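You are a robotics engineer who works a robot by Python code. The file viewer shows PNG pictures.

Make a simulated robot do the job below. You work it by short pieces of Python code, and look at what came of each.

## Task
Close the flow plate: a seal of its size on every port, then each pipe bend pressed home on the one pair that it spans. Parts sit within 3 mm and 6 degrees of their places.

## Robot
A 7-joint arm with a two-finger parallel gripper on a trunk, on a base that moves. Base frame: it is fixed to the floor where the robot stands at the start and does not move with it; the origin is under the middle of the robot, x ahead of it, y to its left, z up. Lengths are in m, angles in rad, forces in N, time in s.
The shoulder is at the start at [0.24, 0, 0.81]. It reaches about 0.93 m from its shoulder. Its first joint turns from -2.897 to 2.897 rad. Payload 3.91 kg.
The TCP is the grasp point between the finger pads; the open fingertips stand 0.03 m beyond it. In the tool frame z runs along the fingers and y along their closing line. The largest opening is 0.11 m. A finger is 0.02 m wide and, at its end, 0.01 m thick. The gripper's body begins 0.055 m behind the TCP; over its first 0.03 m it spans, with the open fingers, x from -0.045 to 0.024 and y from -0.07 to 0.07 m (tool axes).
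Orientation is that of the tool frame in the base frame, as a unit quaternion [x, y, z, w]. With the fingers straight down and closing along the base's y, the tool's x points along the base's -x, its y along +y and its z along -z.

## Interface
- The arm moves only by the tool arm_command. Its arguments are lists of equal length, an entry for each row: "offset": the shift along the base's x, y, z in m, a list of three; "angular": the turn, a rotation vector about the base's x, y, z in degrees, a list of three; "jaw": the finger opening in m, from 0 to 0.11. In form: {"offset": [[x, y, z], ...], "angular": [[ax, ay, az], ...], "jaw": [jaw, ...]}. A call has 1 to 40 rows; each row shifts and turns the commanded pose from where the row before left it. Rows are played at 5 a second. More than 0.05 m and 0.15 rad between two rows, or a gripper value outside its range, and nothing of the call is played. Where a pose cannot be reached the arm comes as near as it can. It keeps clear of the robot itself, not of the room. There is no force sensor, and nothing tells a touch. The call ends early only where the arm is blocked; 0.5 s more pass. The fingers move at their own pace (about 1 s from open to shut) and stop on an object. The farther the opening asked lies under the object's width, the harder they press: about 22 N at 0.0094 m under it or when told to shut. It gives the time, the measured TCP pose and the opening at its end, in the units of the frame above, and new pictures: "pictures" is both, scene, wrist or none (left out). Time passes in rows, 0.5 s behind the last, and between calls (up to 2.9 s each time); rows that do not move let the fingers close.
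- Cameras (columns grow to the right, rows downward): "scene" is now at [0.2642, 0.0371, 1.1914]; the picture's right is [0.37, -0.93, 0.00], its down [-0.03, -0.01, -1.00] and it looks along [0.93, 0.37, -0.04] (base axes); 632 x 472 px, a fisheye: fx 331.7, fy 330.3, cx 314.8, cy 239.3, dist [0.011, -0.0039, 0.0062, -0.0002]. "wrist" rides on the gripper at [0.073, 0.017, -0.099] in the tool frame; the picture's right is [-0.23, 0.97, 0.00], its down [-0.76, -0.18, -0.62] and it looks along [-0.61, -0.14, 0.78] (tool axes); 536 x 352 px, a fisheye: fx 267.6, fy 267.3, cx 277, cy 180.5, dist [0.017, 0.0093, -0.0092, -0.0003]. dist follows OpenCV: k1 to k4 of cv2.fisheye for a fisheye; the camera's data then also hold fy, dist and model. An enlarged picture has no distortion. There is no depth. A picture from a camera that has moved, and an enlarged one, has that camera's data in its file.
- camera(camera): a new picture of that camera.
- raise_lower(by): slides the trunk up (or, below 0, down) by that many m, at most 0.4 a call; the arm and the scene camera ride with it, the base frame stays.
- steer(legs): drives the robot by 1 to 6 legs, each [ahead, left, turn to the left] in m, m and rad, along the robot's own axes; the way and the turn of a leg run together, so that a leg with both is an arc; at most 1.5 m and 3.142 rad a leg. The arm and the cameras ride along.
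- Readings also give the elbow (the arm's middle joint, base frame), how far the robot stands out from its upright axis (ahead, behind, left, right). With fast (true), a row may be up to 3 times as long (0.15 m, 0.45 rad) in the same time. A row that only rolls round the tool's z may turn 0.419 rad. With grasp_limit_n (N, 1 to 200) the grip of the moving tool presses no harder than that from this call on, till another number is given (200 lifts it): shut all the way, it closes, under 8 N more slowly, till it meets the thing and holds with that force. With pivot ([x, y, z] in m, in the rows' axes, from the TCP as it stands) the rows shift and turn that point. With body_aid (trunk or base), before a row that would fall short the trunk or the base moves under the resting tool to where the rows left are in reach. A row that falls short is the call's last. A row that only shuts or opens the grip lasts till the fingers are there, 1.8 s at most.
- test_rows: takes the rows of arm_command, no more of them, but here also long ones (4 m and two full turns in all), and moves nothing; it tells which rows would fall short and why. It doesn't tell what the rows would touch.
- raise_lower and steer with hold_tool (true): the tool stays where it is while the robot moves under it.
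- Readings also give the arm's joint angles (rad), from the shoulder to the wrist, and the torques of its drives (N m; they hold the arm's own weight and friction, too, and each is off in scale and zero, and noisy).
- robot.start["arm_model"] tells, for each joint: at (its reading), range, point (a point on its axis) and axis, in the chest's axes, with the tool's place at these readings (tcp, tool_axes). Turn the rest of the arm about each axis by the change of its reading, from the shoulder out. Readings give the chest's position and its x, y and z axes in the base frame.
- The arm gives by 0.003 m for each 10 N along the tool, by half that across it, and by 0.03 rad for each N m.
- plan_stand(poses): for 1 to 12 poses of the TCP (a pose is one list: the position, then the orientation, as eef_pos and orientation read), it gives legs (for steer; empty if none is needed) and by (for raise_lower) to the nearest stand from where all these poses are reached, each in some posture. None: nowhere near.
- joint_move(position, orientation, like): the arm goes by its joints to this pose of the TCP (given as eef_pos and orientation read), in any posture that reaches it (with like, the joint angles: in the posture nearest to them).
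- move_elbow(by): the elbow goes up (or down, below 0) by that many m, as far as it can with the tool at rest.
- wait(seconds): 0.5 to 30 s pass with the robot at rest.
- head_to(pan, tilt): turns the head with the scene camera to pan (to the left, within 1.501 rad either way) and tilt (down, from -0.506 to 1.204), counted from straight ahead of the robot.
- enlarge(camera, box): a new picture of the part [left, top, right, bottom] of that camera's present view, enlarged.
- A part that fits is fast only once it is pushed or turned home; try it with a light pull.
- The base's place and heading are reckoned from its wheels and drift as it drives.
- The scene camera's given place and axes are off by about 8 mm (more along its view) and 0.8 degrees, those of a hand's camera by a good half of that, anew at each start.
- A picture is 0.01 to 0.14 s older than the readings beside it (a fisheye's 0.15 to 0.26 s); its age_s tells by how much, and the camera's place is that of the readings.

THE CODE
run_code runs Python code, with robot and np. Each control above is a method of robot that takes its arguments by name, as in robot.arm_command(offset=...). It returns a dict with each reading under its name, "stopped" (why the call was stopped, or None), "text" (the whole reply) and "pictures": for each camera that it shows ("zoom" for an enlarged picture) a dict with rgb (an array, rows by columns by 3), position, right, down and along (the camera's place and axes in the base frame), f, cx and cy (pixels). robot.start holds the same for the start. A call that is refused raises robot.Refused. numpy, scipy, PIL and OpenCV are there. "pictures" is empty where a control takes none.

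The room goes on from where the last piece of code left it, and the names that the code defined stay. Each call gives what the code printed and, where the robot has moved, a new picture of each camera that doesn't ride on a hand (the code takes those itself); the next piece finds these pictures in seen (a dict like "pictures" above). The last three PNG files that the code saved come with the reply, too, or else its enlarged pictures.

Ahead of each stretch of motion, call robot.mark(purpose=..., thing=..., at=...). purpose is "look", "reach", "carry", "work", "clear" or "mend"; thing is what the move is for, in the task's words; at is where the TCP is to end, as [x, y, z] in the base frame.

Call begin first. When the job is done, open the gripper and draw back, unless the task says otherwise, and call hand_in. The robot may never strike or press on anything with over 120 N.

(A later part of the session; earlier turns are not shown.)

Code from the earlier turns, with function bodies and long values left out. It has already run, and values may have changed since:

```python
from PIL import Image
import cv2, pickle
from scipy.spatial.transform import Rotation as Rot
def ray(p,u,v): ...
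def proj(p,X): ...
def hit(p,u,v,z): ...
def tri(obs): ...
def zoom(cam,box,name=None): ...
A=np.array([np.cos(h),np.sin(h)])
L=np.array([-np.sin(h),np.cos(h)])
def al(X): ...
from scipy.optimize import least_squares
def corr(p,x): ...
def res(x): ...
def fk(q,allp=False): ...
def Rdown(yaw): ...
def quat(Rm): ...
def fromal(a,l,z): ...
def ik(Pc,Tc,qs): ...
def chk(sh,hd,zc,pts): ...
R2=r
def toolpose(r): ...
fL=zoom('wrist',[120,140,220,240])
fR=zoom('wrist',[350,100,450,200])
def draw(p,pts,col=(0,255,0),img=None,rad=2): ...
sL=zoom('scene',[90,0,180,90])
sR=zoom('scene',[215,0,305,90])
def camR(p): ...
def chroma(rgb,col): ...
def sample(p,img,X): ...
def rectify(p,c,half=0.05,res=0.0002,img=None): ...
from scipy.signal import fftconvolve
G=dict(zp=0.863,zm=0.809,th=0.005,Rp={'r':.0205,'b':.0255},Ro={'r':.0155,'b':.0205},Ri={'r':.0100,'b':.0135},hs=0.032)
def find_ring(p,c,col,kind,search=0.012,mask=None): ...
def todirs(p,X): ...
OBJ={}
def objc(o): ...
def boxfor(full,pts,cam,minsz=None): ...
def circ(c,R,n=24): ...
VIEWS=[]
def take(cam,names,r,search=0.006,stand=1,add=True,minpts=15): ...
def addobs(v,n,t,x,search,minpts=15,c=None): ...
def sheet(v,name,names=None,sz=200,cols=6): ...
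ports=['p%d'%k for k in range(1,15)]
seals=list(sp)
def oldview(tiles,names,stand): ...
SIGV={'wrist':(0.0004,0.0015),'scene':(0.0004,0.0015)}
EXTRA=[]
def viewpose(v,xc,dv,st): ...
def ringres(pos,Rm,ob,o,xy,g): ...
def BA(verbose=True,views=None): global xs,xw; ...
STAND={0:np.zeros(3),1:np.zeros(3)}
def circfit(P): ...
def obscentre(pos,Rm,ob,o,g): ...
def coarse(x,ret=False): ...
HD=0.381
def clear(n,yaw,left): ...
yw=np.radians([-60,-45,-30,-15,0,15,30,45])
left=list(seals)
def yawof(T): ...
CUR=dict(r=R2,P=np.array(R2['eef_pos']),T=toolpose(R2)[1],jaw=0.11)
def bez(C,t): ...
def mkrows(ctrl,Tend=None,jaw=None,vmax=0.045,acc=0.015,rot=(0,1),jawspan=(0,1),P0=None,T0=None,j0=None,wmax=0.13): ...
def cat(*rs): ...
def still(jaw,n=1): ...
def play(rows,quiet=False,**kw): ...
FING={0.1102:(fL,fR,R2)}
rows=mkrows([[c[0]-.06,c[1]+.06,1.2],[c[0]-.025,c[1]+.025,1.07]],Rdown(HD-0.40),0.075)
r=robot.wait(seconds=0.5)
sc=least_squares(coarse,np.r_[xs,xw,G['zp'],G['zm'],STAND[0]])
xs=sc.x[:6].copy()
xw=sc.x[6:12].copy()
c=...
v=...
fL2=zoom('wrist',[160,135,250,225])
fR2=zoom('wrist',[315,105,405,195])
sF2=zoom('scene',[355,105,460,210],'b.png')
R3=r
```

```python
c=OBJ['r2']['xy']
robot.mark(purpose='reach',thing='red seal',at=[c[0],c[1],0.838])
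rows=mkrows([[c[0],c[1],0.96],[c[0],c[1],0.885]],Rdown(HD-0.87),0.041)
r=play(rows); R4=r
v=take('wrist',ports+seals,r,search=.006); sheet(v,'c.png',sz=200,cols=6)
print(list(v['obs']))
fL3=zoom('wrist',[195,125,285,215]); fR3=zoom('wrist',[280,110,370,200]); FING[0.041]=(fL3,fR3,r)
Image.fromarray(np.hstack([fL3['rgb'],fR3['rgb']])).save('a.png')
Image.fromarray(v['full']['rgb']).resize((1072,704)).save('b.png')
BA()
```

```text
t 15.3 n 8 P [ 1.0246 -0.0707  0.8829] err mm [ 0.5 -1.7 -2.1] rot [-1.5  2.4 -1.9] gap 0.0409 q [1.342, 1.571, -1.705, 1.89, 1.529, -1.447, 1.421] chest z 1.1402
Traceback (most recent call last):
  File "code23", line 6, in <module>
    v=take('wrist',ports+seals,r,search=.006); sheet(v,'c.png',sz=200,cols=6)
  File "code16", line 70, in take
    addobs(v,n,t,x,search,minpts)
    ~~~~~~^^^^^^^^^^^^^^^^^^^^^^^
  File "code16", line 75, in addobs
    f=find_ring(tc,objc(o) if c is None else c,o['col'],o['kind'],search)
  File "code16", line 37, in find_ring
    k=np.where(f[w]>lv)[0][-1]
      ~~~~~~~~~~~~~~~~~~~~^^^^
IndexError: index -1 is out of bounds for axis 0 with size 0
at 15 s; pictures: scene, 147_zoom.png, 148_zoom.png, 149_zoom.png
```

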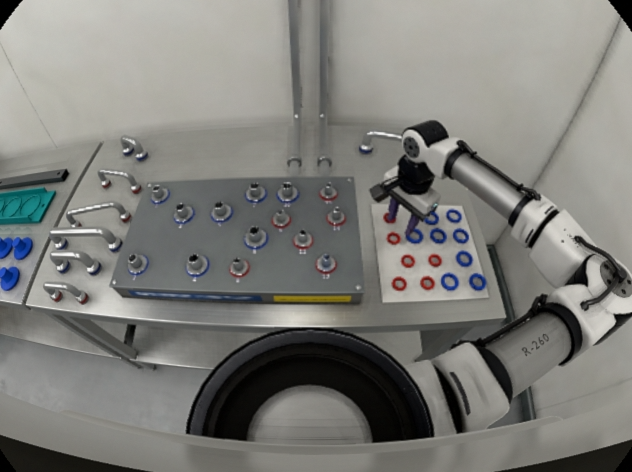

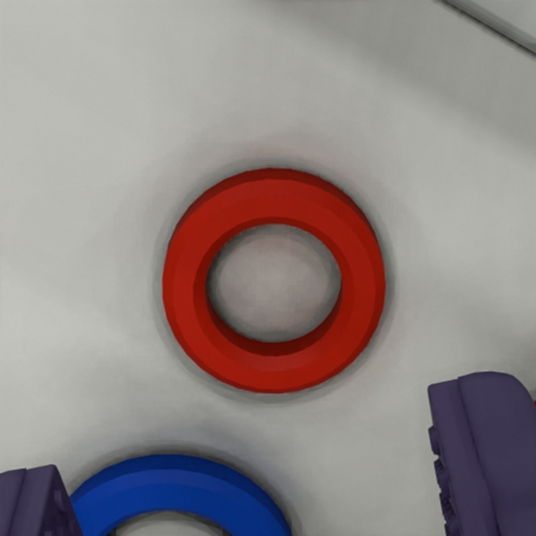

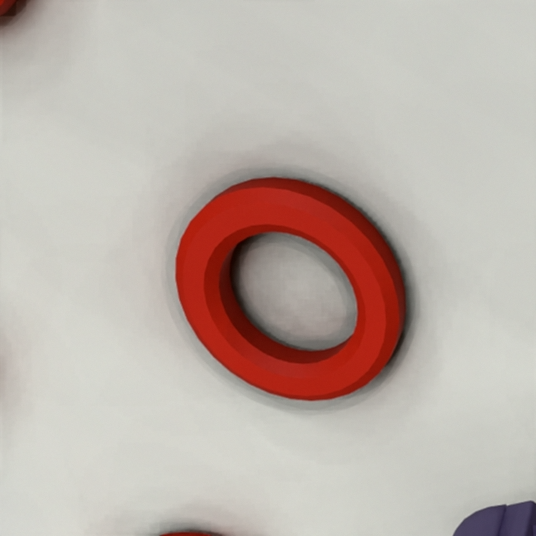

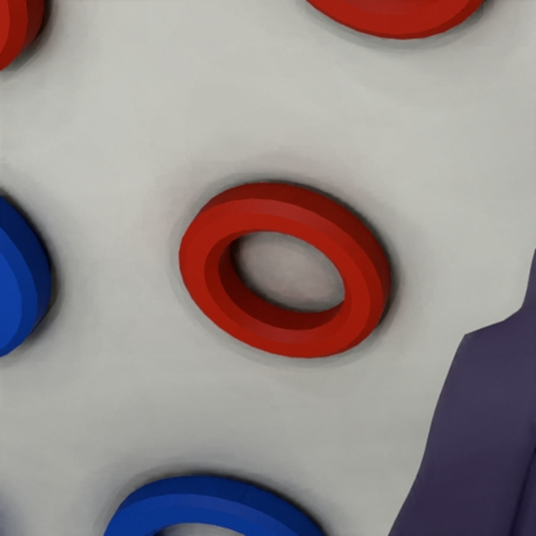

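```python
import inspect
def find_ring(p,c,col,kind,search=0.012,Ro=None,Ri=None,lummin=70):
    ch=chroma(p['rgb'],col); res=0.0003
    if Ro is None: Ro=G['Rp'][col] if kind=='port' else G['Ro'][col]; Ri=Ro-0.003 if kind=='port' else G['Ri'][col]
    m=np.nan_to_num(rectify(p,c,Ro+search+0.004,res,ch)); m=np.clip(m-15,0,60)
    n=int((Ro+0.003)/res); g=np.arange(-n,n+1)*res; rr=np.hypot(g[None],g[:,None])
    K=((rr<Ro)&(rr>Ri))*1.0; K/=K.sum(); K2=((rr>Ro+.0005)&(rr<Ro+.003))*1.0; K-=0.5*K2/K2.sum()
    sc=fftconvolve(m,K,'valid'); i,j=np.unravel_index(sc.argmax(),sc.shape); n2=(sc.shape[0]-1)/2
    if sc.max()<8: return None
    cc=np.array([c[0]+(j-n2)*res,c[1]-(i-n2)*res,c[2]])
    view=cc-p['position']; tanv=np.hypot(*view[:2])/abs(view[2]); vd=view[:2]/np.hypot(*view[:2])
    ext=0.0 if kind=='port' else tanv*G['th']/2*.8
    ang=np.arange(60)*2*np.pi/60; U=np.stack([np.cos(ang),np.sin(ang),0*ang],1)
    rs=np.arange(Ri-0.006-ext,Ro+0.005+ext,0.00005); X=cc+U[:,None,:]*rs[None,:,None]
    prof=sample(p,ch,X); f32=p['rgb'].astype(np.float32)
    lum=sample(p,f32.mean(-1),X); purple=sample(p,(f32[...,0]+f32[...,2])/2-f32[...,1],X)
    outer=[];inner=[]
    for a in range(60):
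        f=prof[a]; e=ext*abs(U[a,:2]@vd)
        if np.isnan(f).any(): continue
        if kind=='port' and U[a,:2]@vd>max(0.05,1-1.1*tanv): continue
        for sgn,R_,lst in ((1,Ro+e,outer),(-1,Ri-e,inner)):
            if kind=='port' and sgn<0: continue
            d=(rs-R_)*sgn; o_=(d>0.002)&(d<0.0035)
            bg=np.median(f[o_])
            if bg>22 or np.median(lum[a][o_])<(lummin if kind=='seal' else 40): continue
            if np.median(purple[a][o_])>8 and np.median(lum[a][o_])<105: continue
            w=np.where((d>-0.0022)&(d<0.002))[0]; w=w[::sgn]
            pk=f[w].max()
            if pk<40: continue
            kk=np.where(f[w]>(pk+bg)/2*0.6)[0]
            if not len(kk): continue
            r0=rs[w[kk[-1]]]; d0=(rs-r0)*sgn
            wd=max(0.0004,2.5*np.linalg.norm(view)/p['f'])
            pk=f[(d0>-wd)&(d0<=0)].max(); lv=(pk+bg)/2
            kk=np.where(f[w]>lv)[0]
            if not len(kk) or kk[-1]>=len(w)-1: continue
            k=kk[-1]
            lst.append(cc+U[a]*(rs[w[k]]+(rs[w[k+1]]-rs[w[k]])*(f[w[k]]-lv)/(f[w[k]]-f[w[k+1]])))
    return cc,np.array(outer).reshape(-1,3),np.array(inner).reshape(-1,3)
# nominal mount, averaged
mm=[(toolpose(v['r']),v) for v in VIEWS if v['cam']=='wrist']
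for (P,T),v in mm: print(T.T@(v['pos']-P),Rot.from_matrix(T.T@v['R']).as_rotvec())
w=robot.camera(camera='wrist')['pictures']['wrist']; P,T=toolpose(R4)
print(T.T@(w['position']-P),Rot.from_matrix(T.T@camR(w)).as_rotvec())
v=take('wrist',ports+seals,r,search=.006); sheet(v,'c.png',sz=200,cols=6)
print(list(v['obs']))
fL3=zoom('wrist',[195,125,285,215]); fR3=zoom('wrist',[280,110,370,200]); FING[0.041]=(fL3,fR3,r)
Image.fromarray(np.hstack([fL3['rgb'],fR3['rgb']])).save('a.png')
Image.fromarray(v['full']['rgb']).resize((1072,704)).save('b.png')
BA()
```

```text
[ 0.0728  0.017  -0.0987] [-0.4791 -0.6037  1.724 ]
[ 0.0715  0.0153 -0.0981] [-0.4794 -0.602   1.7226]
[ 0.0743  0.018  -0.0998] [-0.4785 -0.6031  1.7237]
['r1', 'r2', 'r3', 'r4', 'r5', 'r6', 'b1', 'b3', 'b4', 'b6', 'b7', 'b8']
it 5 rms [0.4 0.4 0.6 0.6 0.4 0.8]
xs [  2.2518   6.0026  -0.8853 -11.6721  -5.6158  -0.7462] 
  sd [1.0834 2.135  2.7481 1.0599 2.0719 2.4556]
xw [2.2005 1.1962 0.0316 2.915  3.5206 4.501 ] 
  sd [1.0142 2.2652 2.6759 1.0965 1.9925 2.4459]
G [861.6102 804.2263   5.7624  20.6966  25.8417  15.9411  20.9663  10.2035  13.7643] sd [3.3545 3.362  0.0715]
stands {0: array([ 0.0004, -0.0055, -0.0103]), 1: array([0., 0., 0.])}
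scene [ 0.   0.1 -0.  -0.1 -0.1  0.8]
wrist [ 0.3 -0.2  0.4  1.2  0.5 -1.3]
scene [ 0.  -0.   0.2  0.4 -0.3 -0. ]
wrist [-0.4  0.4 -0.6 -0.4  0.5 -1.7]
scene [-0.1 -0.1 -0.2 -0.4  0.6 -0.6]
wrist [ 0.2 -0.2  0.2 -0.5 -0.1  2.9]
at 15 s; pictures: c.png, a.png, b.png
```

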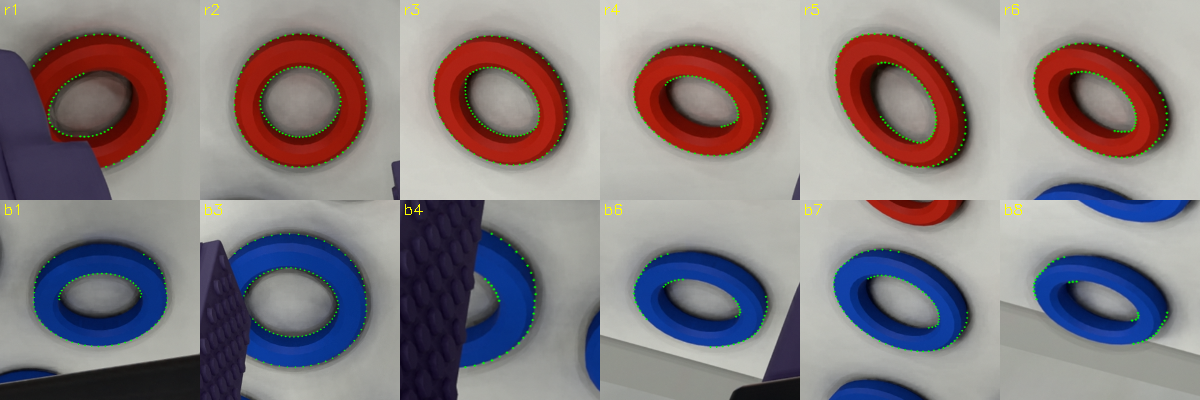

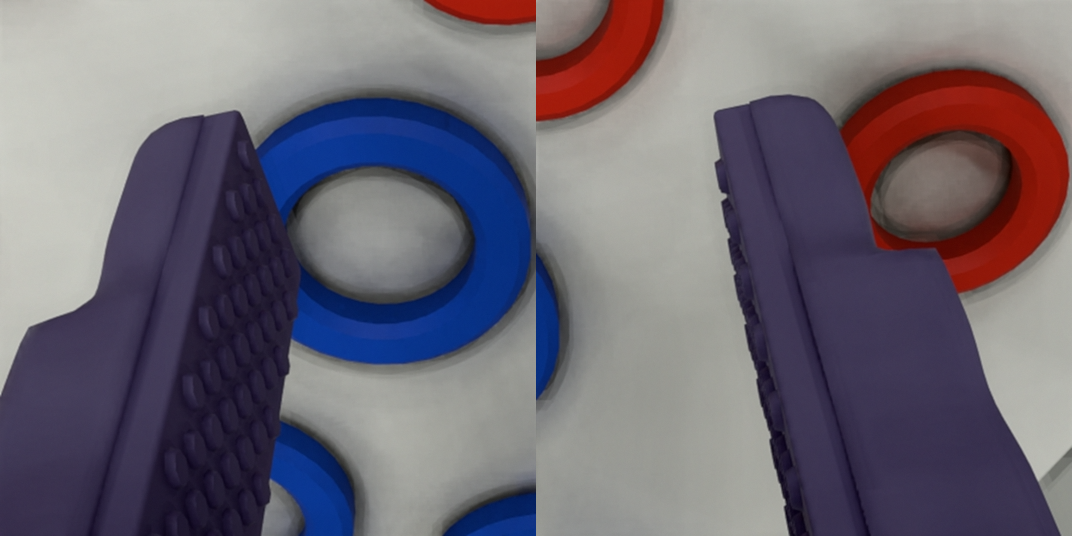

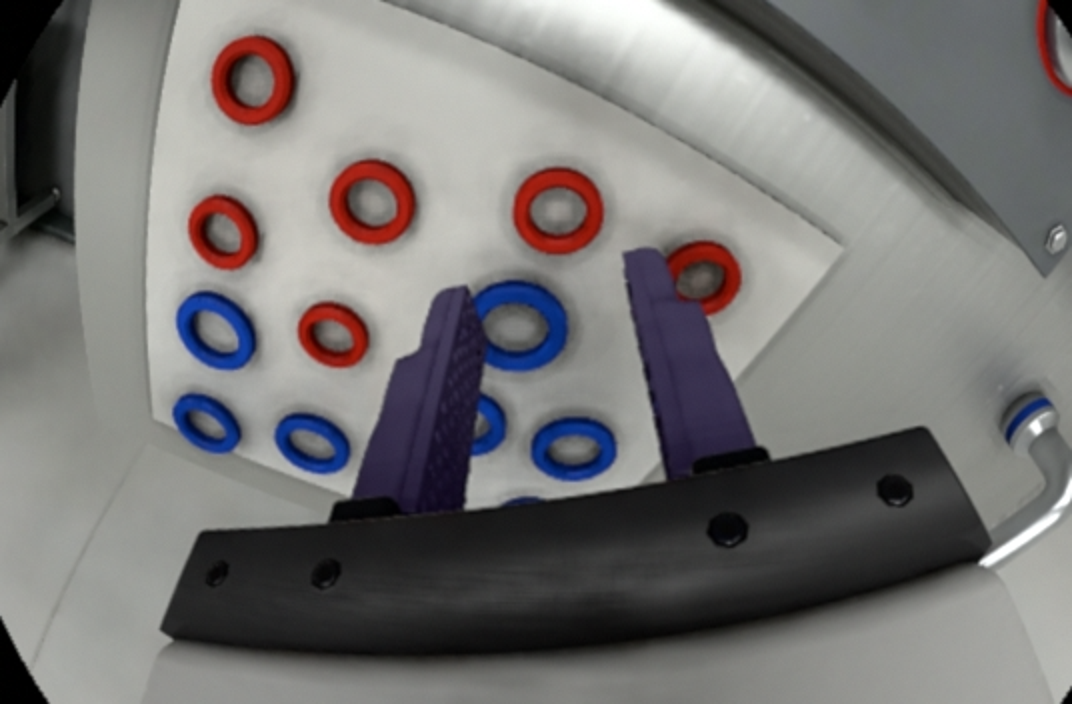

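```python
MP=np.array([0.073,0.017,-0.099]); MR=Rot.from_rotvec([-0.479,-0.603,1.7235]).as_matrix()
def toolcam(p,x=None):
    q=dict(p); q['position']=MP.copy(); q['right'],q['down'],q['along']=MR.T
    return corr(q,xw if x is None else x)
gaps=[0.1102,0.075,0.0409]; Ls=[fL,fL2,fL3]; Rs_=[fR,fR2,fR3]
feat={'near':([(334,104),(283,95),(237,111)],[(116,136),(155,123),(179,111)]),
      'far':([(401,220),(351,243),(299,263)],[(115,272),None,None]),
      'groove':([(310,108),(251,99),(204,116)],[(145,127),(190,113),(215,101)]),
      'step':([(137,273),(62,302),(29,327)],[(349,225),(401,243),(400,249)])}
def fres(y,k,x=None):
    out=[]
    for s_,ims,uvs in ((-1,Ls,feat[k][0]),(1,Rs_,feat[k][1])):
        for g,im,uv in zip(gaps,ims,uvs):
            if uv: out+=list(proj(toolcam(im,x),[y[0],y[3]+s_*(g/2+y[1]),y[2]])-uv)
    return np.array(out)
for k in feat:
    f=least_squares(fres,[0.008,0,0.028,0],args=(k,)); print(k,f.x*1000,np.round(f.fun,1))
```

```text
near [ 5.3167  1.1177 26.5064  1.1826] [ 2.   1.  -0.9  0.9 -0.1  0.6  0.7 -2.2 -0.6 -1.2 -0.4  0.6]
far [-13.2068   0.6574  25.7381   1.1344] [-0.7 -0.5  0.8 -1.4  0.9  6.8 -1.3 -6.8]
groove [ 5.6947  4.3854 26.2753  1.2989] [ 1.2  0.5 -0.1  1.2 -0.5  0.1  0.7 -1.3 -0.5 -1.1 -0.4  0.4]
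step [ 5.6702 14.7789 -2.9306  1.2305] [ 1.7  1.9 -0.7  1.6  0.3  1.2 -0.3 -1.8  0.6 -1.1 -1.1 -1.5]
at 15 s; pictures: none, as the robot has not moved
```

```python
def padview(im,y,res=0.0001):
    xsn=np.arange(-.025,.02,res); zs=np.arange(-.02,.035,res)
    X=np.stack(np.broadcast_arrays(xsn[None,:],y,zs[:,None]),-1); p=toolcam(im)
    out=np.stack([np.nan_to_num(sample(p,p['rgb'][...,k].astype(np.float32),X)) for k in range(3)],-1)
    out=np.clip(out*2,0,255).astype(np.uint8)
    for xv in np.arange(-.02,.02,.01): out[::6,int(round((xv+.025)/res))]=(0,255,0)
    for zv in np.arange(-.01,.035,.01): out[int(round((zv+.02)/res)),::6]=(0,255,0)
    return out
Image.fromarray(np.hstack([padview(fL,.0012-.0551-.0008),padview(fL2,.0012-.0375-.0008),padview(fR,.0012+.0551+.0008)])).save('a.png')
sF3=zoom('scene',[360,165,465,270],'b.png')
```

```text
at 15 s; pictures: a.png, b.png
```

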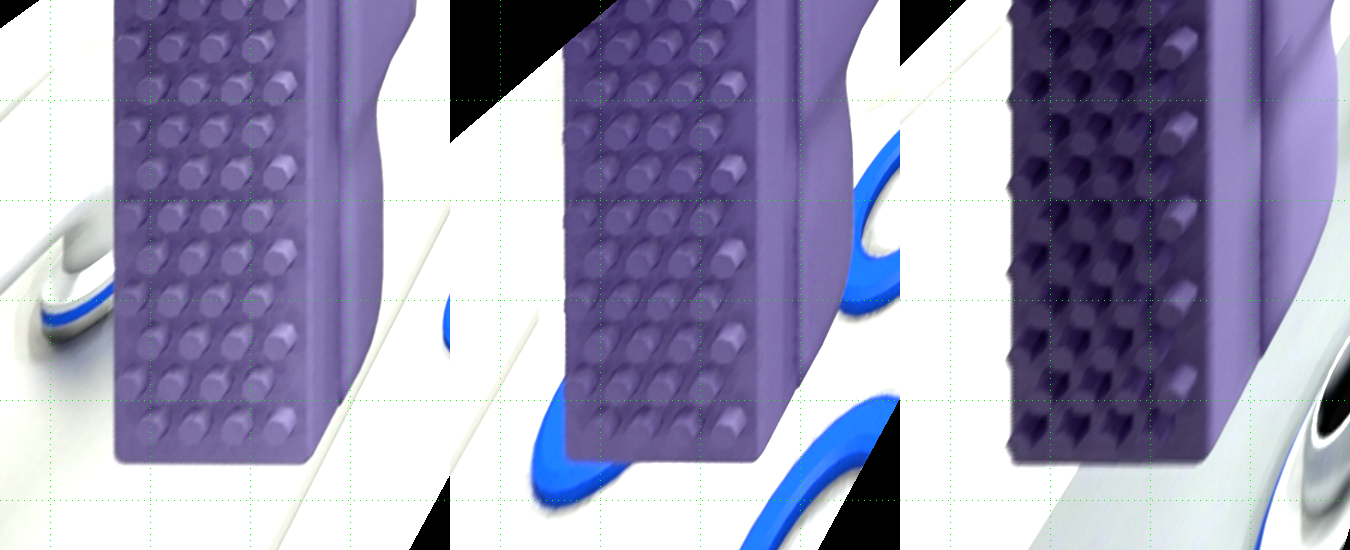

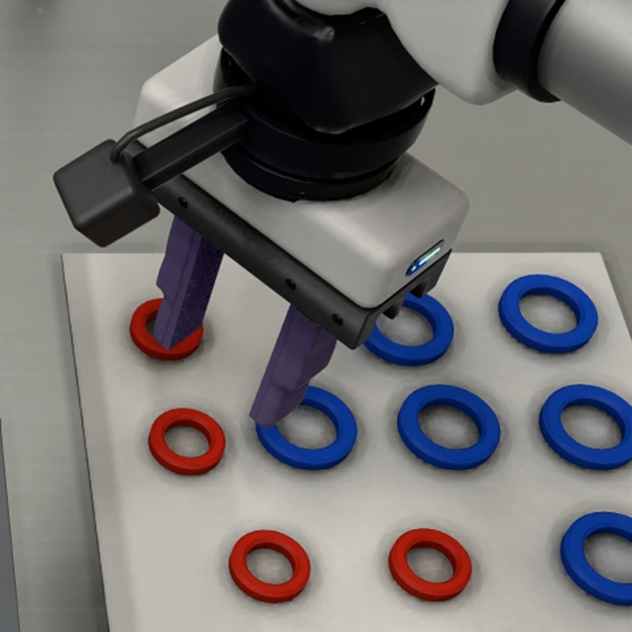

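```python
# pad centre of the tip edge, fixed in the wrist camera's own frame
tc=toolcam(fL); TIPC=camR(tc).T@(np.array([-0.0039,0.0012,0.0263])-tc['position'])
def tip_tool(x=None):
    t=toolcam(fL,x); return t['position']+camR(t)@TIPC
SIGV['wrist']=(0.001,0.002); SIGV['scene']=(0.0006,0.0015)
def show():
    print('tip in tool',tip_tool()*1000)
    for (im,rr,obs) in [(sL,R2,[(1,1,(452,516)),(1,-1,(478,483))]),(sR,R2,[(-1,1,(315,431))]),(sF2,R3,[(1,1,(113,398)),(-1,1,(347,463))]),(sF3,R4,[(1,1,(168,347)),(-1,1,(251,418))])]:
        P,T=toolpose(rr); p=corr(im,xs)
        for sy,sx,uv in obs:
            X=P+T@(tip_tool()+np.array([sx*.0094,sy*(rr['finger_gap']/2+.001),0]))
            d=ray(p,*uv); e=(X-p['position']); e=e-d*(e@d); print(np.round(e*1000,1),end=' ')
    print()
EXTRA.clear(); BA(); show(); print(OBJ['r2'])
EXTRA.append(lambda a,b:(tip_tool(b)-np.array([0,0,.030]))/np.array([.001,.0004,.0015]))
BA(); show(); print(OBJ['r2'])
```

```text
it 3 rms [0.4 0.4 0.6 0.5 0.4 0.8]
xs [  2.9287   5.6728  -0.6713 -11.8981  -5.4562   0.3765] 
  sd [1.8068 2.3892 2.9076 1.0696 2.6253 3.1206]
xw [1.443  1.6461 0.0776 3.378  2.7924 5.436 ] 
  sd [1.8083 2.5335 2.8309 1.3369 2.5906 3.165 ]
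G [862.2372 804.9338   5.7535  20.6685  25.8165  15.9152  20.9294  10.1858  13.7381] sd [3.5515 3.6058 0.0727]
stands {0: array([ 0.0008, -0.0053, -0.0104]), 1: array([0., 0., 0.])}
scene [ 0.   0.1 -0.1  0.  -0.   0.8]
wrist [ 0.7 -0.4  0.3  1.7  0.9 -1.3]
scene [ 0.  -0.   0.4  0.2 -0.3 -0. ]
wrist [-0.6  0.6 -0.7 -0.6  0.6 -1.9]
scene [-0.1 -0.2 -0.3 -0.3  0.6 -0.6]
wrist [ 0.2 -0.1  0.4 -0.8 -0.2  2.9]
tip in tool [-4.0204  0.3014 26.0918]
[-0.9  1.   0.5] [-0.8  1.   0.7] [-0.6  1.4  0.6] [0.3 0.4 0.4] [0.3 1.3 0.3] [-1.4 -2.4 -1.2] [ 0.1 -0.5  0.1] 
{'kind': 'seal', 'col': 'r', 'xy': array([ 1.0257, -0.066 ]), 'sd': array([0.0018, 0.002 ])}
it 2 rms [0.4 0.4 0.6 0.5 0.4 0.8]
xs [  3.0356   9.4768   0.9511 -11.9156  -7.0783  -1.3279] 
  sd [1.45   1.2795 1.6209 1.0676 2.2558 2.6147]
xw [ 0.3068 -2.614   0.824   3.5638  4.2397  3.7488] 
  sd [0.5182 1.0953 1.1932 1.3293 2.1938 2.7016]
G [859.6489 802.4175   5.7426  20.6307  25.7691  15.8849  20.8883  10.1658  13.7101] sd [1.7257 1.7963 0.0721]
stands {0: array([ 0.0004, -0.0065, -0.0104]), 1: array([0., 0., 0.])}
scene [ 0.   0.1 -0.1 -0.1 -0.   0.8]
wrist [ 0.5  0.3 -0.   1.9  0.9 -1.2]
scene [ 0.  -0.   0.5  0.5 -0.3 -0. ]
wrist [-0.3  1.  -0.7 -0.6  0.5 -1.8]
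scene [-0.2 -0.2 -0.4 -0.4  0.6 -0.6]
wrist [ 0.2 -1.   0.8 -0.9 -0.1  3. ]
tip in tool [-0.9925  0.0297 29.3463]
[-0.5  0.6  0.4] [-0.4  0.6  0.6] [-0.2  0.8  0.5] [0.1 0.1 0.1] [ 0.   0.8 -0. ] [-1.7 -1.6 -1.4] [-0.2  0.3 -0.2] 
{'kind': 'seal', 'col': 'r', 'xy': array([ 1.0228, -0.0657]), 'sd': array([0.0011, 0.0008])}
at 15 s; pictures: none, as the robot has not moved
```

```python
def vpose(v): return viewpose(v,xs if v['cam']=='scene' else xw,v.get('dv',np.zeros(6)),STAND[v['stand']])
def vtip(v):
    pos,Rm=vpose(v); return pos+Rm@TIPC
def vcam(v,t):
    pos,Rm=vpose(v); q=dict(t); q['position']=pos; q['right'],q['down'],q['along']=Rm.T; return q
v=VIEWS[-1]; tip=vtip(v); tgt=np.r_[OBJ['r2']['xy'],G['zm']+0.0009]; d=tgt-tip
print(tip,d,CUR['P'])
rows=mkrows([CUR['P']+np.r_[d[:2],d[2]*.4],CUR['P']+d],acc=0.008)
r=play(rows); R5=r
v=take('wrist',seals,r,search=.004); print(list(v['obs']))
wz=zoom('wrist',[200,80,370,250],'a.png'); sz=zoom('scene',[345,180,450,285],'b.png')
BA(); print(vtip(v),objc(OBJ['r2']),G['zm'])
```

```text
[ 1.0249 -0.0707  0.8552] [-0.0021  0.005  -0.0519] [ 1.0241 -0.069   0.885 ]
t 16.6 n 5 P [ 1.0236 -0.0638  0.8332] err mm [1.6 0.2 0.1] rot [-1.9  0.5  0. ] gap 0.0411 q [1.323, 1.515, -1.787, 1.869, 1.452, -1.384, 1.435] chest z 1.1367
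['r1', 'r2', 'r3', 'r4', 'r5', 'r6', 'b3', 'b7', 'b8']
it 7 rms [0.4 0.4 0.6 0.6 0.4 0.7 0.9]
xs [  3.1167   9.2433   1.2547 -11.9914  -7.4028  -1.6446] 
  sd [1.4175 1.2444 1.5939 1.0618 2.208  2.5596]
xw [ 0.2783 -2.4977  0.841   4.2361  4.4605  3.7504] 
  sd [0.5047 1.0798 1.1866 1.1451 2.0925 2.605 ]
G [860.2224 803.0435   5.7898  20.6056  25.738   15.8658  20.8535  10.1554  13.7058] sd [1.5842 1.6263 0.0627]
stands {0: array([ 0.0007, -0.0067, -0.0103]), 1: array([-0.,  0.,  0.])}
wrist [ 0.6  0.2 -0.1  1.8  0.4 -0.9]
scene [ 0.  -0.   0.5  0.5 -0.3 -0.1]
wrist [-0.4  1.2 -0.5 -0.9  0.2 -1.5]
scene [-0.2 -0.2 -0.4 -0.4  0.6 -0.6]
wrist [-0.  -0.7  1.2 -1.6 -0.4  3.2]
wrist [ 0.2 -0.5 -0.5  1.6  0.7 -0.8]
[ 1.0232 -0.0646  0.8022] [ 1.0225 -0.0654  0.8059] 0.8030435232305628
at 17 s; pictures: scene, a.png, b.png
```

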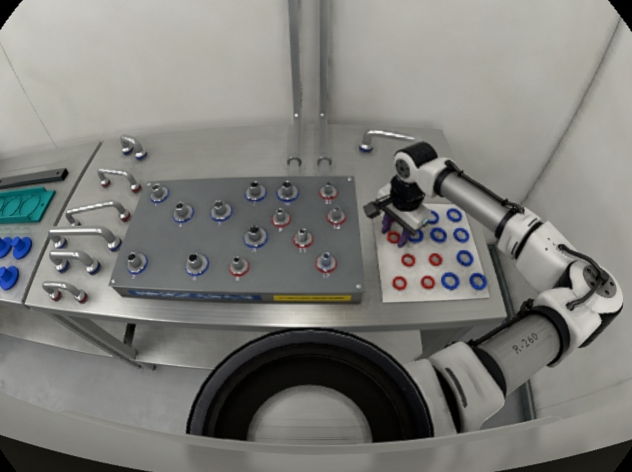

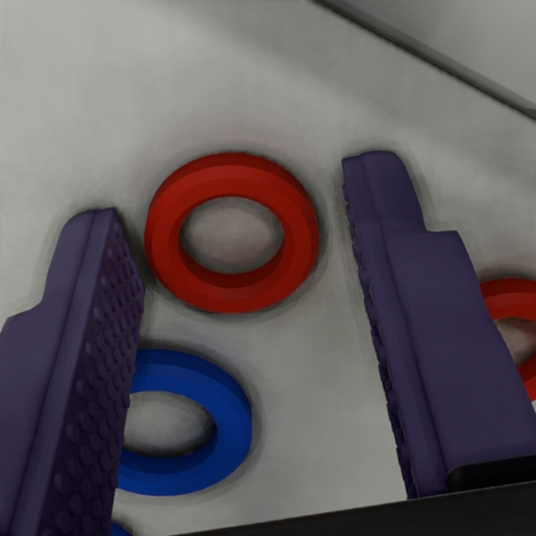

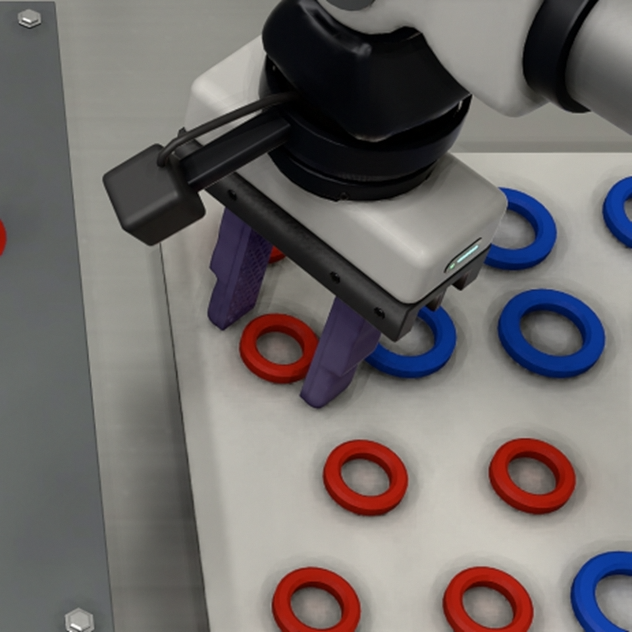

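```python
def rimscore(p,xy,z,R):
    lum=p['rgb'].astype(np.float32).mean(-1)
    f=lambda rr:np.nanmean(sample(p,lum,circ(np.r_[xy,z],rr,90)))
    return f(R)-0.5*(f(R-.0012)+f(R+.0012))
for n in ['p14','p12','p11','p6','p8','p4','p10','p2']:
    for vi_ in (0,4,3):
        v=VIEWS[vi_]
        if n not in v['obs']: continue
        p=vcam(v,v['tiles'][n]); R0=.007 if OBJ[n]['col']=='r' else .0105
        b=max((rimscore(p,OBJ[n]['xy'],G['zp']+hh,R),hh,R) for hh in np.arange(.028,.038,.00025) for R in np.arange(R0-.001,R0+.001,.0002))
        print(n,vi_,np.round(b,4),end=' | ')
    print()
ims=[]
for n,vi_ in (('p14',3),('p10',3),('p12',0),('p8',0)):
    v=VIEWS[vi_]; p=vcam(v,v['tiles'][n]); xy=OBJ[n]['xy']; rr=OBJ[n]['col']=='r'
    pts=np.vstack([circ(np.r_[xy,G['zp']+.004],.018 if rr else .023,40),circ(np.r_[xy,G['zp']+.004],.009 if rr else .0125,30),circ(np.r_[xy,G['zp']+.033],.0072 if rr else .0107,20)])
    im=draw(p,pts,rad=1); c=proj(p,np.r_[xy,G['zp']+.012]); s_=260 if vi_==3 else 190
    ims.append(cv2.warpAffine(im,np.array([[500/s_,0,250-c[0]*500/s_],[0,500/s_,250-c[1]*500/s_]]),(500,500)))
Image.fromarray(np.vstack([np.hstack(ims[:2]),np.hstack(ims[2:])])).save('a.png')
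```

```text
p14 0 [91.7122  0.0295  0.0064] | p14 4 [92.0592  0.0295  0.0064] | p14 3 [104.1547   0.0298   0.0064] | 
p12 0 [101.9566   0.0295   0.0064] | p12 4 [106.1962   0.0292   0.0064] | 
p11 0 [110.9725   0.0298   0.0064] | p11 4 [110.7016   0.0298   0.0064] | 
p6 0 [118.6382   0.03     0.0064] | p6 4 [115.3931   0.0298   0.0064] | 
p8 0 [115.005    0.0295   0.0099] | p8 4 [109.3209   0.0298   0.0099] | 
p4 0 [128.2557   0.0295   0.0099] | p4 4 [127.7195   0.0292   0.0099] | 
p10 0 [99.9232  0.0298  0.0099] | p10 4 [98.6867  0.0298  0.0099] | p10 3 [121.3824   0.0298   0.0099] | 
p2 0 [108.556    0.0295   0.0099] | p2 4 [108.871    0.0298   0.0099] |
at 17 s; pictures: a.png
```

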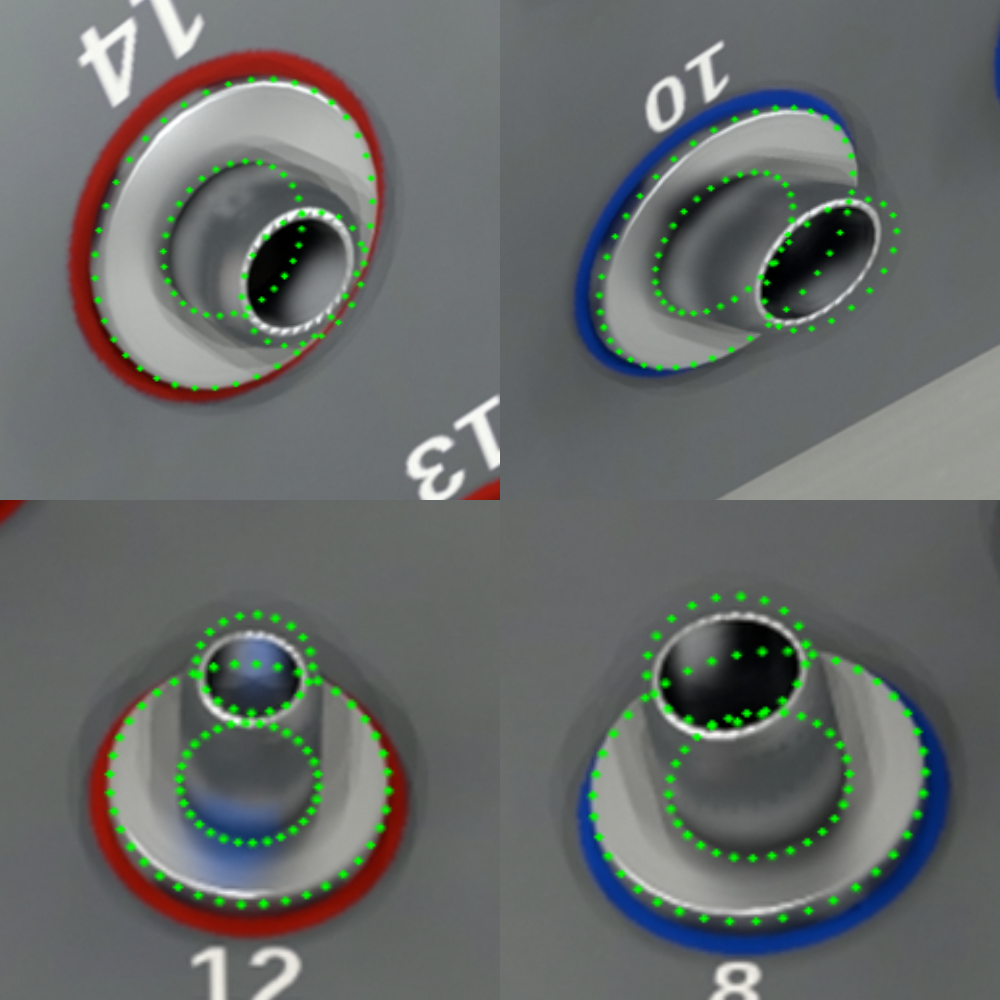

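```python
TZ=0.030
def minclear(rows,R=0.036,skip=None,drop=0.0):
    Q=CUR['P']+np.vstack([np.zeros(3),np.cumsum(rows['offset'],0)]); Q=np.vstack([np.linspace(a,b,8) for a,b in zip(Q[:-1],Q[1:])]); m=1
    for n in ports:
        if n==skip: continue
        d=np.linalg.norm(Q[:,:2]-OBJ[n]['xy'],axis=1)-R-.0125; hz=Q[:,2]-TZ-drop-G['zp']-.03
        m=min(m,np.maximum(d,hz).min())
    aa=Q[:,:2]@A; ll=Q[:,:2]@L
    d=np.maximum.reduce([.755-aa,aa-1.08,-.36-ll,ll-.2])-R
    return round(m,4),round(np.maximum(d,Q[:,2]-TZ-drop-G['zp']).min(),4)
def arc(tgt,h0,h1):
    P0=CUR['P']; tgt=np.asarray(tgt,float)
    return [np.r_[P0[:2],(P0[2]+h0)/2],np.r_[P0[:2],h0],np.r_[(P0[:2]+tgt[:2])/2,(h0+h1)/2],np.r_[tgt[:2],h1],tgt]
c=OBJ['p14']['xy']; tgt=np.r_[c,G['zp']+.03+.010+TZ]
robot.mark(purpose='reach',thing='red seal',at=[float(x) for x in CUR['P']])
r=play(still(0.025))
rows=mkrows(arc(tgt,0.97,0.96),Rdown(HD-0.2),rot=(.15,.95)); print(minclear(rows))
robot.mark(purpose='carry',thing='red seal to port 14',at=[c[0],c[1],G['zp']+.035])
r=play(rows); R6=r
v=take('wrist',ports,r,search=.004); print(list(v['obs']))
wz=zoom('wrist',[200,70,370,240],'a.png'); sz=zoom('scene',[285,160,390,265],'b.png')
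```

```text
t 17.4 n 1 P [ 1.0237 -0.0635  0.8332] err mm [1.7 0.5 0.1] rot [ 1.9 -0.5  0. ] gap 0.031 q [1.323, 1.513, -1.785, 1.871, 1.45, -1.382, 1.435] chest z 1.1366
(np.float64(0.01), np.float64(0.0263))
t 20.1 n 11 P [0.9869 0.0659 0.9286] err mm [ 1.2 -0.8 -1.6] rot [-2.2  1.8 -0.8] gap 0.031 q [1.086, 1.63, -1.621, 1.974, 1.606, -1.503, 1.087] chest z 1.137
['p7', 'p9', 'p10', 'p13', 'p14']
at 20 s; pictures: scene, a.png, b.png
```

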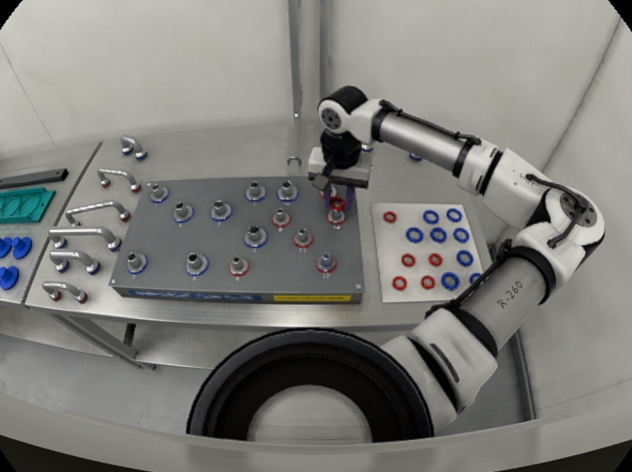

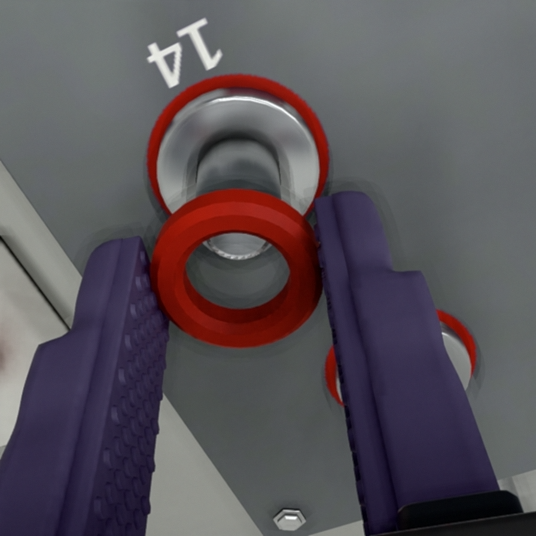

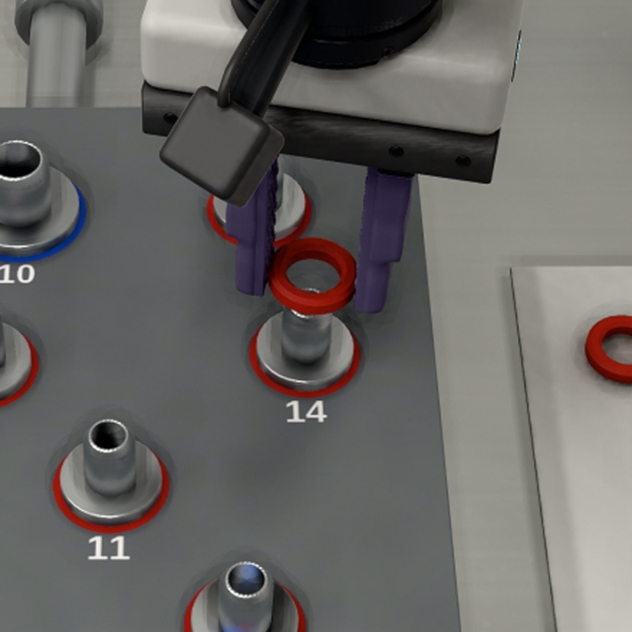

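```python
def held(v,col,name=None):
    full=vcam(v,v['full']); c=vtip(v)+np.array([0,0,.0025])
    t=zoom('wrist',boxfor(full,circ(c,G['Ro'][col]+.011),'wrist')); p=vcam(v,t)
    f=find_ring(p,c,col,'seal',0.005,lummin=45)
    if f is None: return None
    ob=(todirs(p,f[1]),todirs(p,f[2])); pos,Rm=vpose(v); o=dict(kind='seal',col=col)
    def fr(y):
        g=dict(G); g['zm']=y[2]; return ringres(pos,Rm,ob,o,y[:2],g)
    s_=least_squares(fr,np.r_[f[0][:2],c[2]-.003],loss='cauchy',f_scale=.8)
    if name:
        im=draw(p,np.vstack(f[1:]),rad=1); Image.fromarray(im).save(name)
    T=Rm@camR(toolcam(t)).T
    print('held',len(f[1]),len(f[2]),'rms',round(np.median(np.abs(s_.fun)),2),'bottom centre in tool, from the tip',np.round(T.T@(s_.x-vtip(v))*1000,1))
    return s_.x
BA(); sheet(v,'b.png',sz=240,cols=5)
hc=held(v,'r','a.png'); print(hc,OBJ['p14'],G['zp'], vtip(v), CUR['P'])
```

```text
it 3 rms [0.4 0.4 0.6 0.6 0.4 0.7 0.9 0.5]
xs [  3.2187   9.0688   1.3362 -11.9234  -7.1778  -1.3737] 
  sd [1.3975 1.2194 1.588  1.0575 2.1591 2.5088]
xw [ 0.3259 -2.3838  0.9238  4.2866  4.2477  3.9906] 
  sd [0.4918 1.0667 1.1801 1.1103 2.037  2.5274]
G [860.6265 803.4446   5.7893  20.5935  25.7175  15.8571  20.8428  10.1505  13.7001] sd [1.5462 1.5894 0.0626]
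stands {0: array([ 0.001 , -0.0066, -0.0103]), 1: array([-0.,  0.,  0.])}
scene [ 0.  -0.   0.4  0.5 -0.2 -0.1]
wrist [-0.5  1.  -0.2 -0.9  0.1 -1.5]
scene [-0.1 -0.2 -0.4 -0.4  0.6 -0.6]
wrist [-0.1 -0.8  1.6 -1.6 -0.4  3.2]
wrist [ 0.2 -0.6 -0.2  1.8  0.7 -0.8]
wrist [ 0.1  0.7 -0.9 -0.2  0.2  0.1]
held 36 60 rms 0.29 bottom centre in tool, from the tip [ 0.2  0.2 -1.9]
[0.9878 0.0663 0.8998] {'kind': 'port', 'col': 'r', 'xy': array([0.9858, 0.0665]), 'sd': array([0.001 , 0.0006])} 0.8606264511017344 [0.9881 0.0662 0.898 ] [0.9857 0.0667 0.9302]
at 20 s; pictures: b.png, a.png
```

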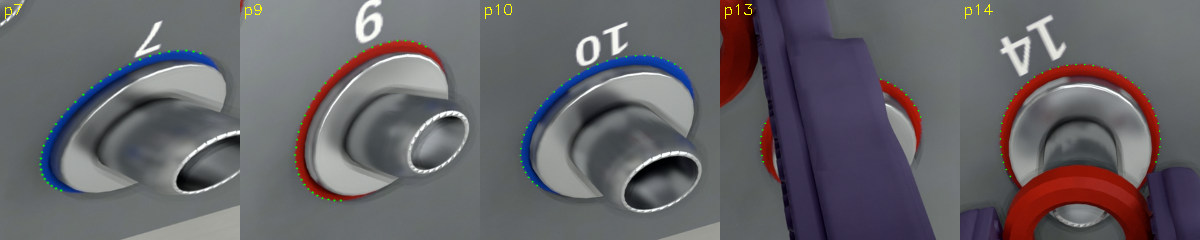

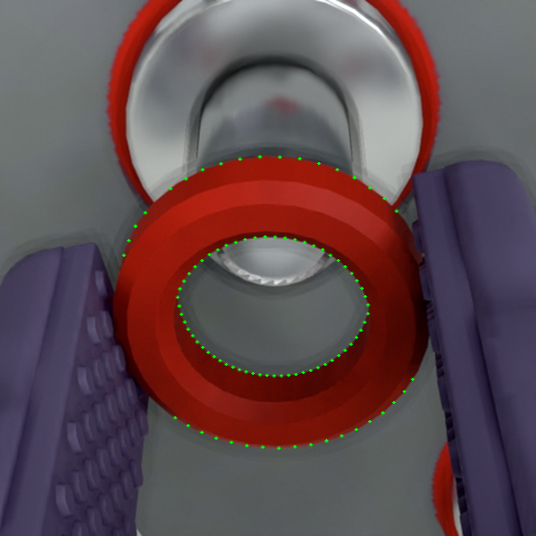

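```python
G['ch']=0.0013
def ringres(pos,Rm,ob,o,xy,g):
    out=[]; c=G['ch']
    for d,which in zip(ob,(0,1)):
        if not len(d): continue
        w=d@Rm.T; sl=w[:,:2]/w[:,2:]
        dist=np.linalg.norm(np.r_[xy,g['zm'] if o['kind']=='seal' else g['zp']]-pos); sig=0.00008+0.00035*dist
        at=lambda z:pos[:2]+sl*(z-pos[2])-xy
        nm=lambda a:np.linalg.norm(a,axis=1)
        if o['kind']=='port': e=nm(at(g['zp']))-g['Rp'][o['col']]
        else:
            z0=g['zm']; z1=z0+g['th']; a=at(z0+c); b=at(z1-c)
            if which==0:
                ab=b-a; t=np.clip(-(a*ab).sum(1)/(ab*ab).sum(1),0,1)
                e=np.minimum.reduce([nm(a+ab*t[:,None]),nm(at(z0))+c,nm(at(z1))+c])-g['Ro'][o['col']]
            else: e=np.maximum.reduce([nm(a),nm(b),nm(at(z0))-c,nm(at(z1))-c])-g['Ri'][o['col']]
        out.append(e/sig*0.4)
    return np.concatenate(out)
def cost():
    tot=0
    for v in VIEWS:
        pos,Rm=vpose(v)
        for n,ob in v['obs'].items():
            if OBJ[n]['kind']=='seal': tot+=np.log1p((ringres(pos,Rm,ob,OBJ[n],OBJ[n]['xy'],G)/.6)**2).sum()
    return tot
G['ch']=.0003
for c_ in (.0006,.001,.0013,.0016,.002):
    G['zm']-=c_-G['ch']; G['th']+=2*(c_-G['ch']); G['ch']=c_; BA(False); print(c_,cost(),G)
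```

```text
0.0006 822.9713672533243 {'zp': np.float64(0.8605808577656785), 'zm': np.float64(0.8032681431159364), 'th': np.float64(0.006259127155622727), 'Rp': {'r': np.float64(0.02059515404932696), 'b': np.float64(0.025716746806151904)}, 'Ro': {'r': np.float64(0.01580692245405838), 'b': np.float64(0.02079053543905041)}, 'Ri': {'r': np.float64(0.009997589753378371), 'b': np.float64(0.0134974085661942)}, 'hs': 0.032, 'ch': 0.0006}
0.001 786.2657881304942 {'zp': np.float64(0.8605790809317323), 'zm': np.float64(0.8028707526505772), 'th': np.float64(0.007051646090866458), 'Rp': {'r': np.float64(0.020595291328173428), 'b': np.float64(0.025716859401814035)}, 'Ro': {'r': np.float64(0.01580999223229546), 'b': np.float64(0.0207923342484945)}, 'Ri': {'r': np.float64(0.009997105167798894), 'b': np.float64(0.013495231026703306)}, 'hs': 0.032, 'ch': 0.001}
0.0013 761.327971884153 {'zp': np.float64(0.8605772642990217), 'zm': np.float64(0.8025715317431628), 'th': np.float64(0.007647119695525143), 'Rp': {'r': np.float64(0.02059550327553375), 'b': np.float64(0.02571702117056754)}, 'Ro': {'r': np.float64(0.01581275917104975), 'b': np.float64(0.02079427744908082)}, 'Ri': {'r': np.float64(0.009997218248236852), 'b': np.float64(0.0134939596640564)}, 'hs': 0.032, 'ch': 0.0013}
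0.0016 743.2383232383049 {'zp': np.float64(0.8605594525842527), 'zm': np.float64(0.802269879536928), 'th': np.float64(0.00821926047909636), 'Rp': {'r': np.float64(0.020596582418653146), 'b': np.float64(0.02571841034565649)}, 'Ro': {'r': np.float64(0.01582005949260459), 'b': np.float64(0.02080038269462141)}, 'Ri': {'r': np.float64(0.009992402783496503), 'b': np.float64(0.013487969876691916)}, 'hs': 0.032, 'ch': 0.0016}
0.002 739.3303510434727 {'zp': np.float64(0.8605340610762343), 'zm': np.float64(0.8018577916766174), 'th': np.float64(0.008987219529949792), 'Rp': {'r': np.float64(0.020598390545530507), 'b': np.float64(0.02572065573097832)}, 'Ro': {'r': np.float64(0.01582931979159945), 'b': np.float64(0.020808166613734472)}, 'Ri': {'r': np.float64(0.009987331207166996), 'b': np.float64(0.013481215525408605)}, 'hs': 0.032, 'ch': 0.002}
at 20 s; pictures: none, as the robot has not moved
```

```python
c_=.0015; G['zm']-=c_-G['ch']; G['th']+=2*(c_-G['ch']); G['ch']=c_; BA(False)
v=VIEWS[-1]; hc=held(v,'r'); FL=0.0047
def lower_rows(v,hc,n):
    dxy=OBJ[n]['xy']-hc[:2]; dz=G['zp']+FL+0.0005-min(hc[2],vtip(v)[2])
    def path(P0):
        t=np.linspace(0,1,300); w=np.clip(t*abs(dz)/0.009,0,1); w=w*(2-w)
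        return P0+np.c_[w[:,None]*dxy,t*dz]
    print('shift',np.round(dxy*1000,1),'dz',round(dz*1000,1))
    return mkrows(path,acc=0.005,vmax=0.009)
rows=lower_rows(v,hc,'p14'); print(np.array(rows['offset'])*1000)
r=play(rows)
v=take('wrist',ports,r,search=.004,add=False); v['obs'].pop('p14',None); VIEWS.append(v); BA(False)
hc=held(v,'r','a.png'); print(hc,OBJ['p14']['xy'],G['zp']+FL,vtip(v))
sz=zoom('scene',[285,160,390,265],'b.png')
```

```text
held 35 60 rms 0.36 bottom centre in tool, from the tip [ 0.1  0.2 -0.6]
shift [-2.   0.1] dz -32.2
[[-0.9151  0.0564 -2.3281]
 [-1.1162  0.0688 -6.5522]
 [-0.0004  0.     -7.5097]
 [ 0.      0.     -7.5097]
 [ 0.      0.     -6.258 ]
 [ 0.      0.     -2.086 ]]
t 21.6 n 6 P [0.9844 0.0661 0.8977] err mm [ 0.7 -0.8 -0.3] rot [-1.8 -2.2 -2.8] gap 0.031 q [1.082, 1.6, -1.681, 1.977, 1.555, -1.459, 1.096] chest z 1.1364
held 12 7 rms 2.23 bottom centre in tool, from the tip [ 0.3  0.3 -0.9]
[0.9854 0.0664 0.8681] [0.9859 0.0665] 0.865486115148758 [0.9857 0.0662 0.8672]
at 22 s; pictures: scene, a.png, b.png
```

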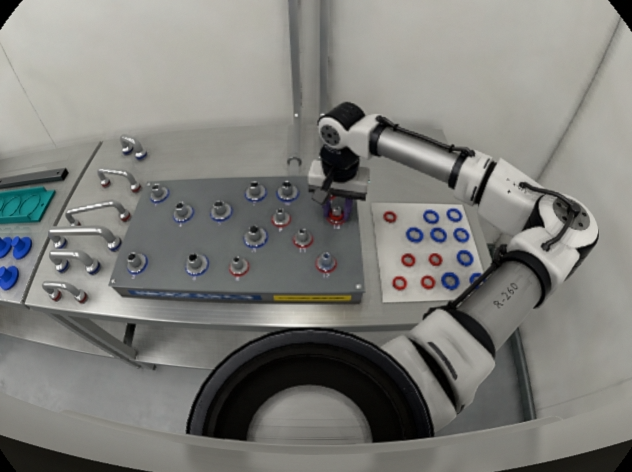

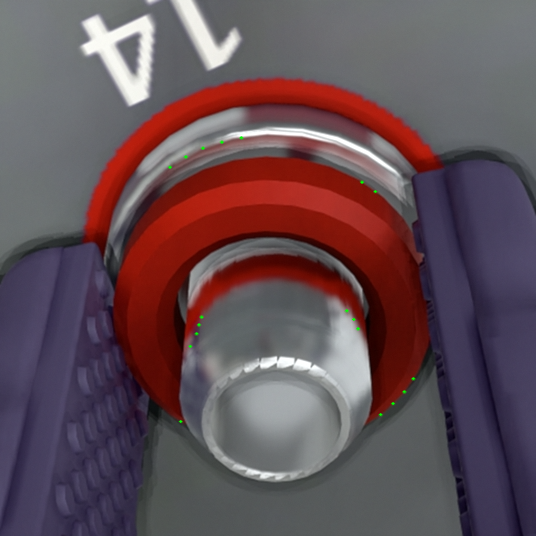

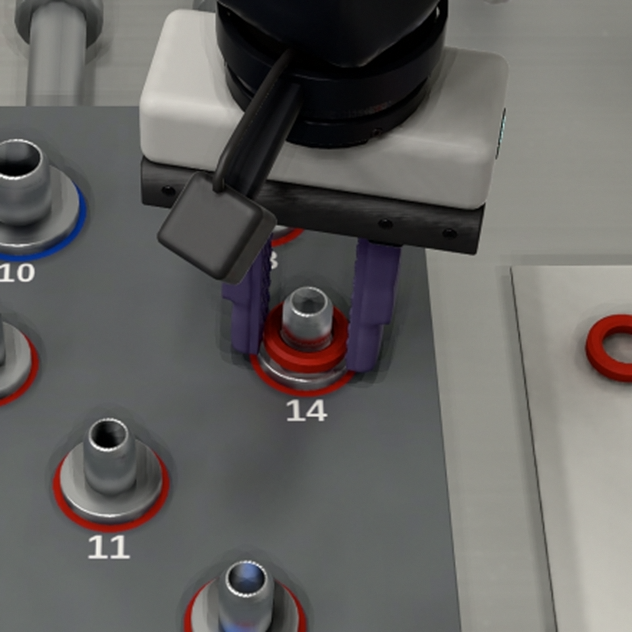

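```python
def arch(tgt,za,zb,ha,hb):
    tgt=np.asarray(tgt,float)
    def path(P0):
        a=np.r_[P0[:2],max(za,P0[2])]; b=np.r_[tgt[:2],max(zb,tgt[2])]
        mid=np.array([bez([a,np.r_[a[:2],ha],np.r_[b[:2],hb],b],t) for t in np.linspace(0,1,300)])
        return np.vstack([P0,mid,tgt])
    return path
BIAS=np.array([0.0013,-0.0007,-0.0008])
OPEN={'r':0.041,'b':0.051}; SHUT={'r':0.025,'b':0.035}
ONMAT=[n for n in seals if n!='r2']; DONE=['p14']
def to_seal(n,yaw,prev):
    o=OBJ[n]; tgt=np.r_[o['xy'],G['zm']+0.0015+TZ]-BIAS
    print(n,'clear',round(1000*clear(n,HD+yaw,ONMAT),1))
    j=OPEN[OBJ[prev]['col']]
    robot.mark(purpose='clear',thing='seal on port '+prev[1:],at=[float(x) for x in CUR['P']])
    play(still(j),quiet=True)
    far=np.linalg.norm(tgt[:2]-CUR['P'][:2])
    rows=mkrows(arch(tgt,G['zp']+.03+TZ+.002,G['zm']+TZ+.025,0.985,0.975),Rdown(HD+yaw),OPEN[o['col']],rot=(.12,.85),jawspan=(.3,1),acc=0.012)
    mc=minclear(rows,R=.04,skip=prev); print('clearance',mc); assert min(mc)>0.004 or mc[0]>0.004
    robot.mark(purpose='reach',thing=('red' if o['col']=='r' else 'blue')+' seal',at=[float(x) for x in tgt])
    r=play(rows)
    v=take('wrist',ONMAT,r,search=.004,minpts=25); BA(False)
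    tp=vtip(v); T=toolpose(r)[1]
    print('seal - tip (tool axes) mm',np.round(T.T@(np.r_[o['xy'],G['zm']]-tp)*1000,1),'true-cmd',np.round((tp+[0,0,TZ]-CUR['P'])*1000,1))
    return v
v=to_seal('r1',-0.2,'p14')
wz=zoom('wrist',[200,80,370,250]); S=robot.camera(camera='scene')['pictures']['scene']
sz=zoom('scene',[300,165,405,270]); Image.fromarray(np.hstack([cv2.resize(wz['rgb'],(632,632)),sz['rgb']])).save('a.png')
```

```text
r1 clear 23.9
clearance (np.float64(0.0225), np.float64(0.0072))
t 24.8 n 10 P [ 1.0779 -0.0421  0.8335] err mm [ 0.1 -0.9 -1.4] rot [-1.8 -2.2 -2.8] gap 0.0409 q [1.176, 1.503, -1.759, 1.658, 1.485, -1.389, 0.698] chest z 1.1371
seal - tip (tool axes) mm [-0.2  1.9  2.2] true-cmd [ 1.2 -2.5  0.1]
at 25 s; pictures: scene, a.png
```

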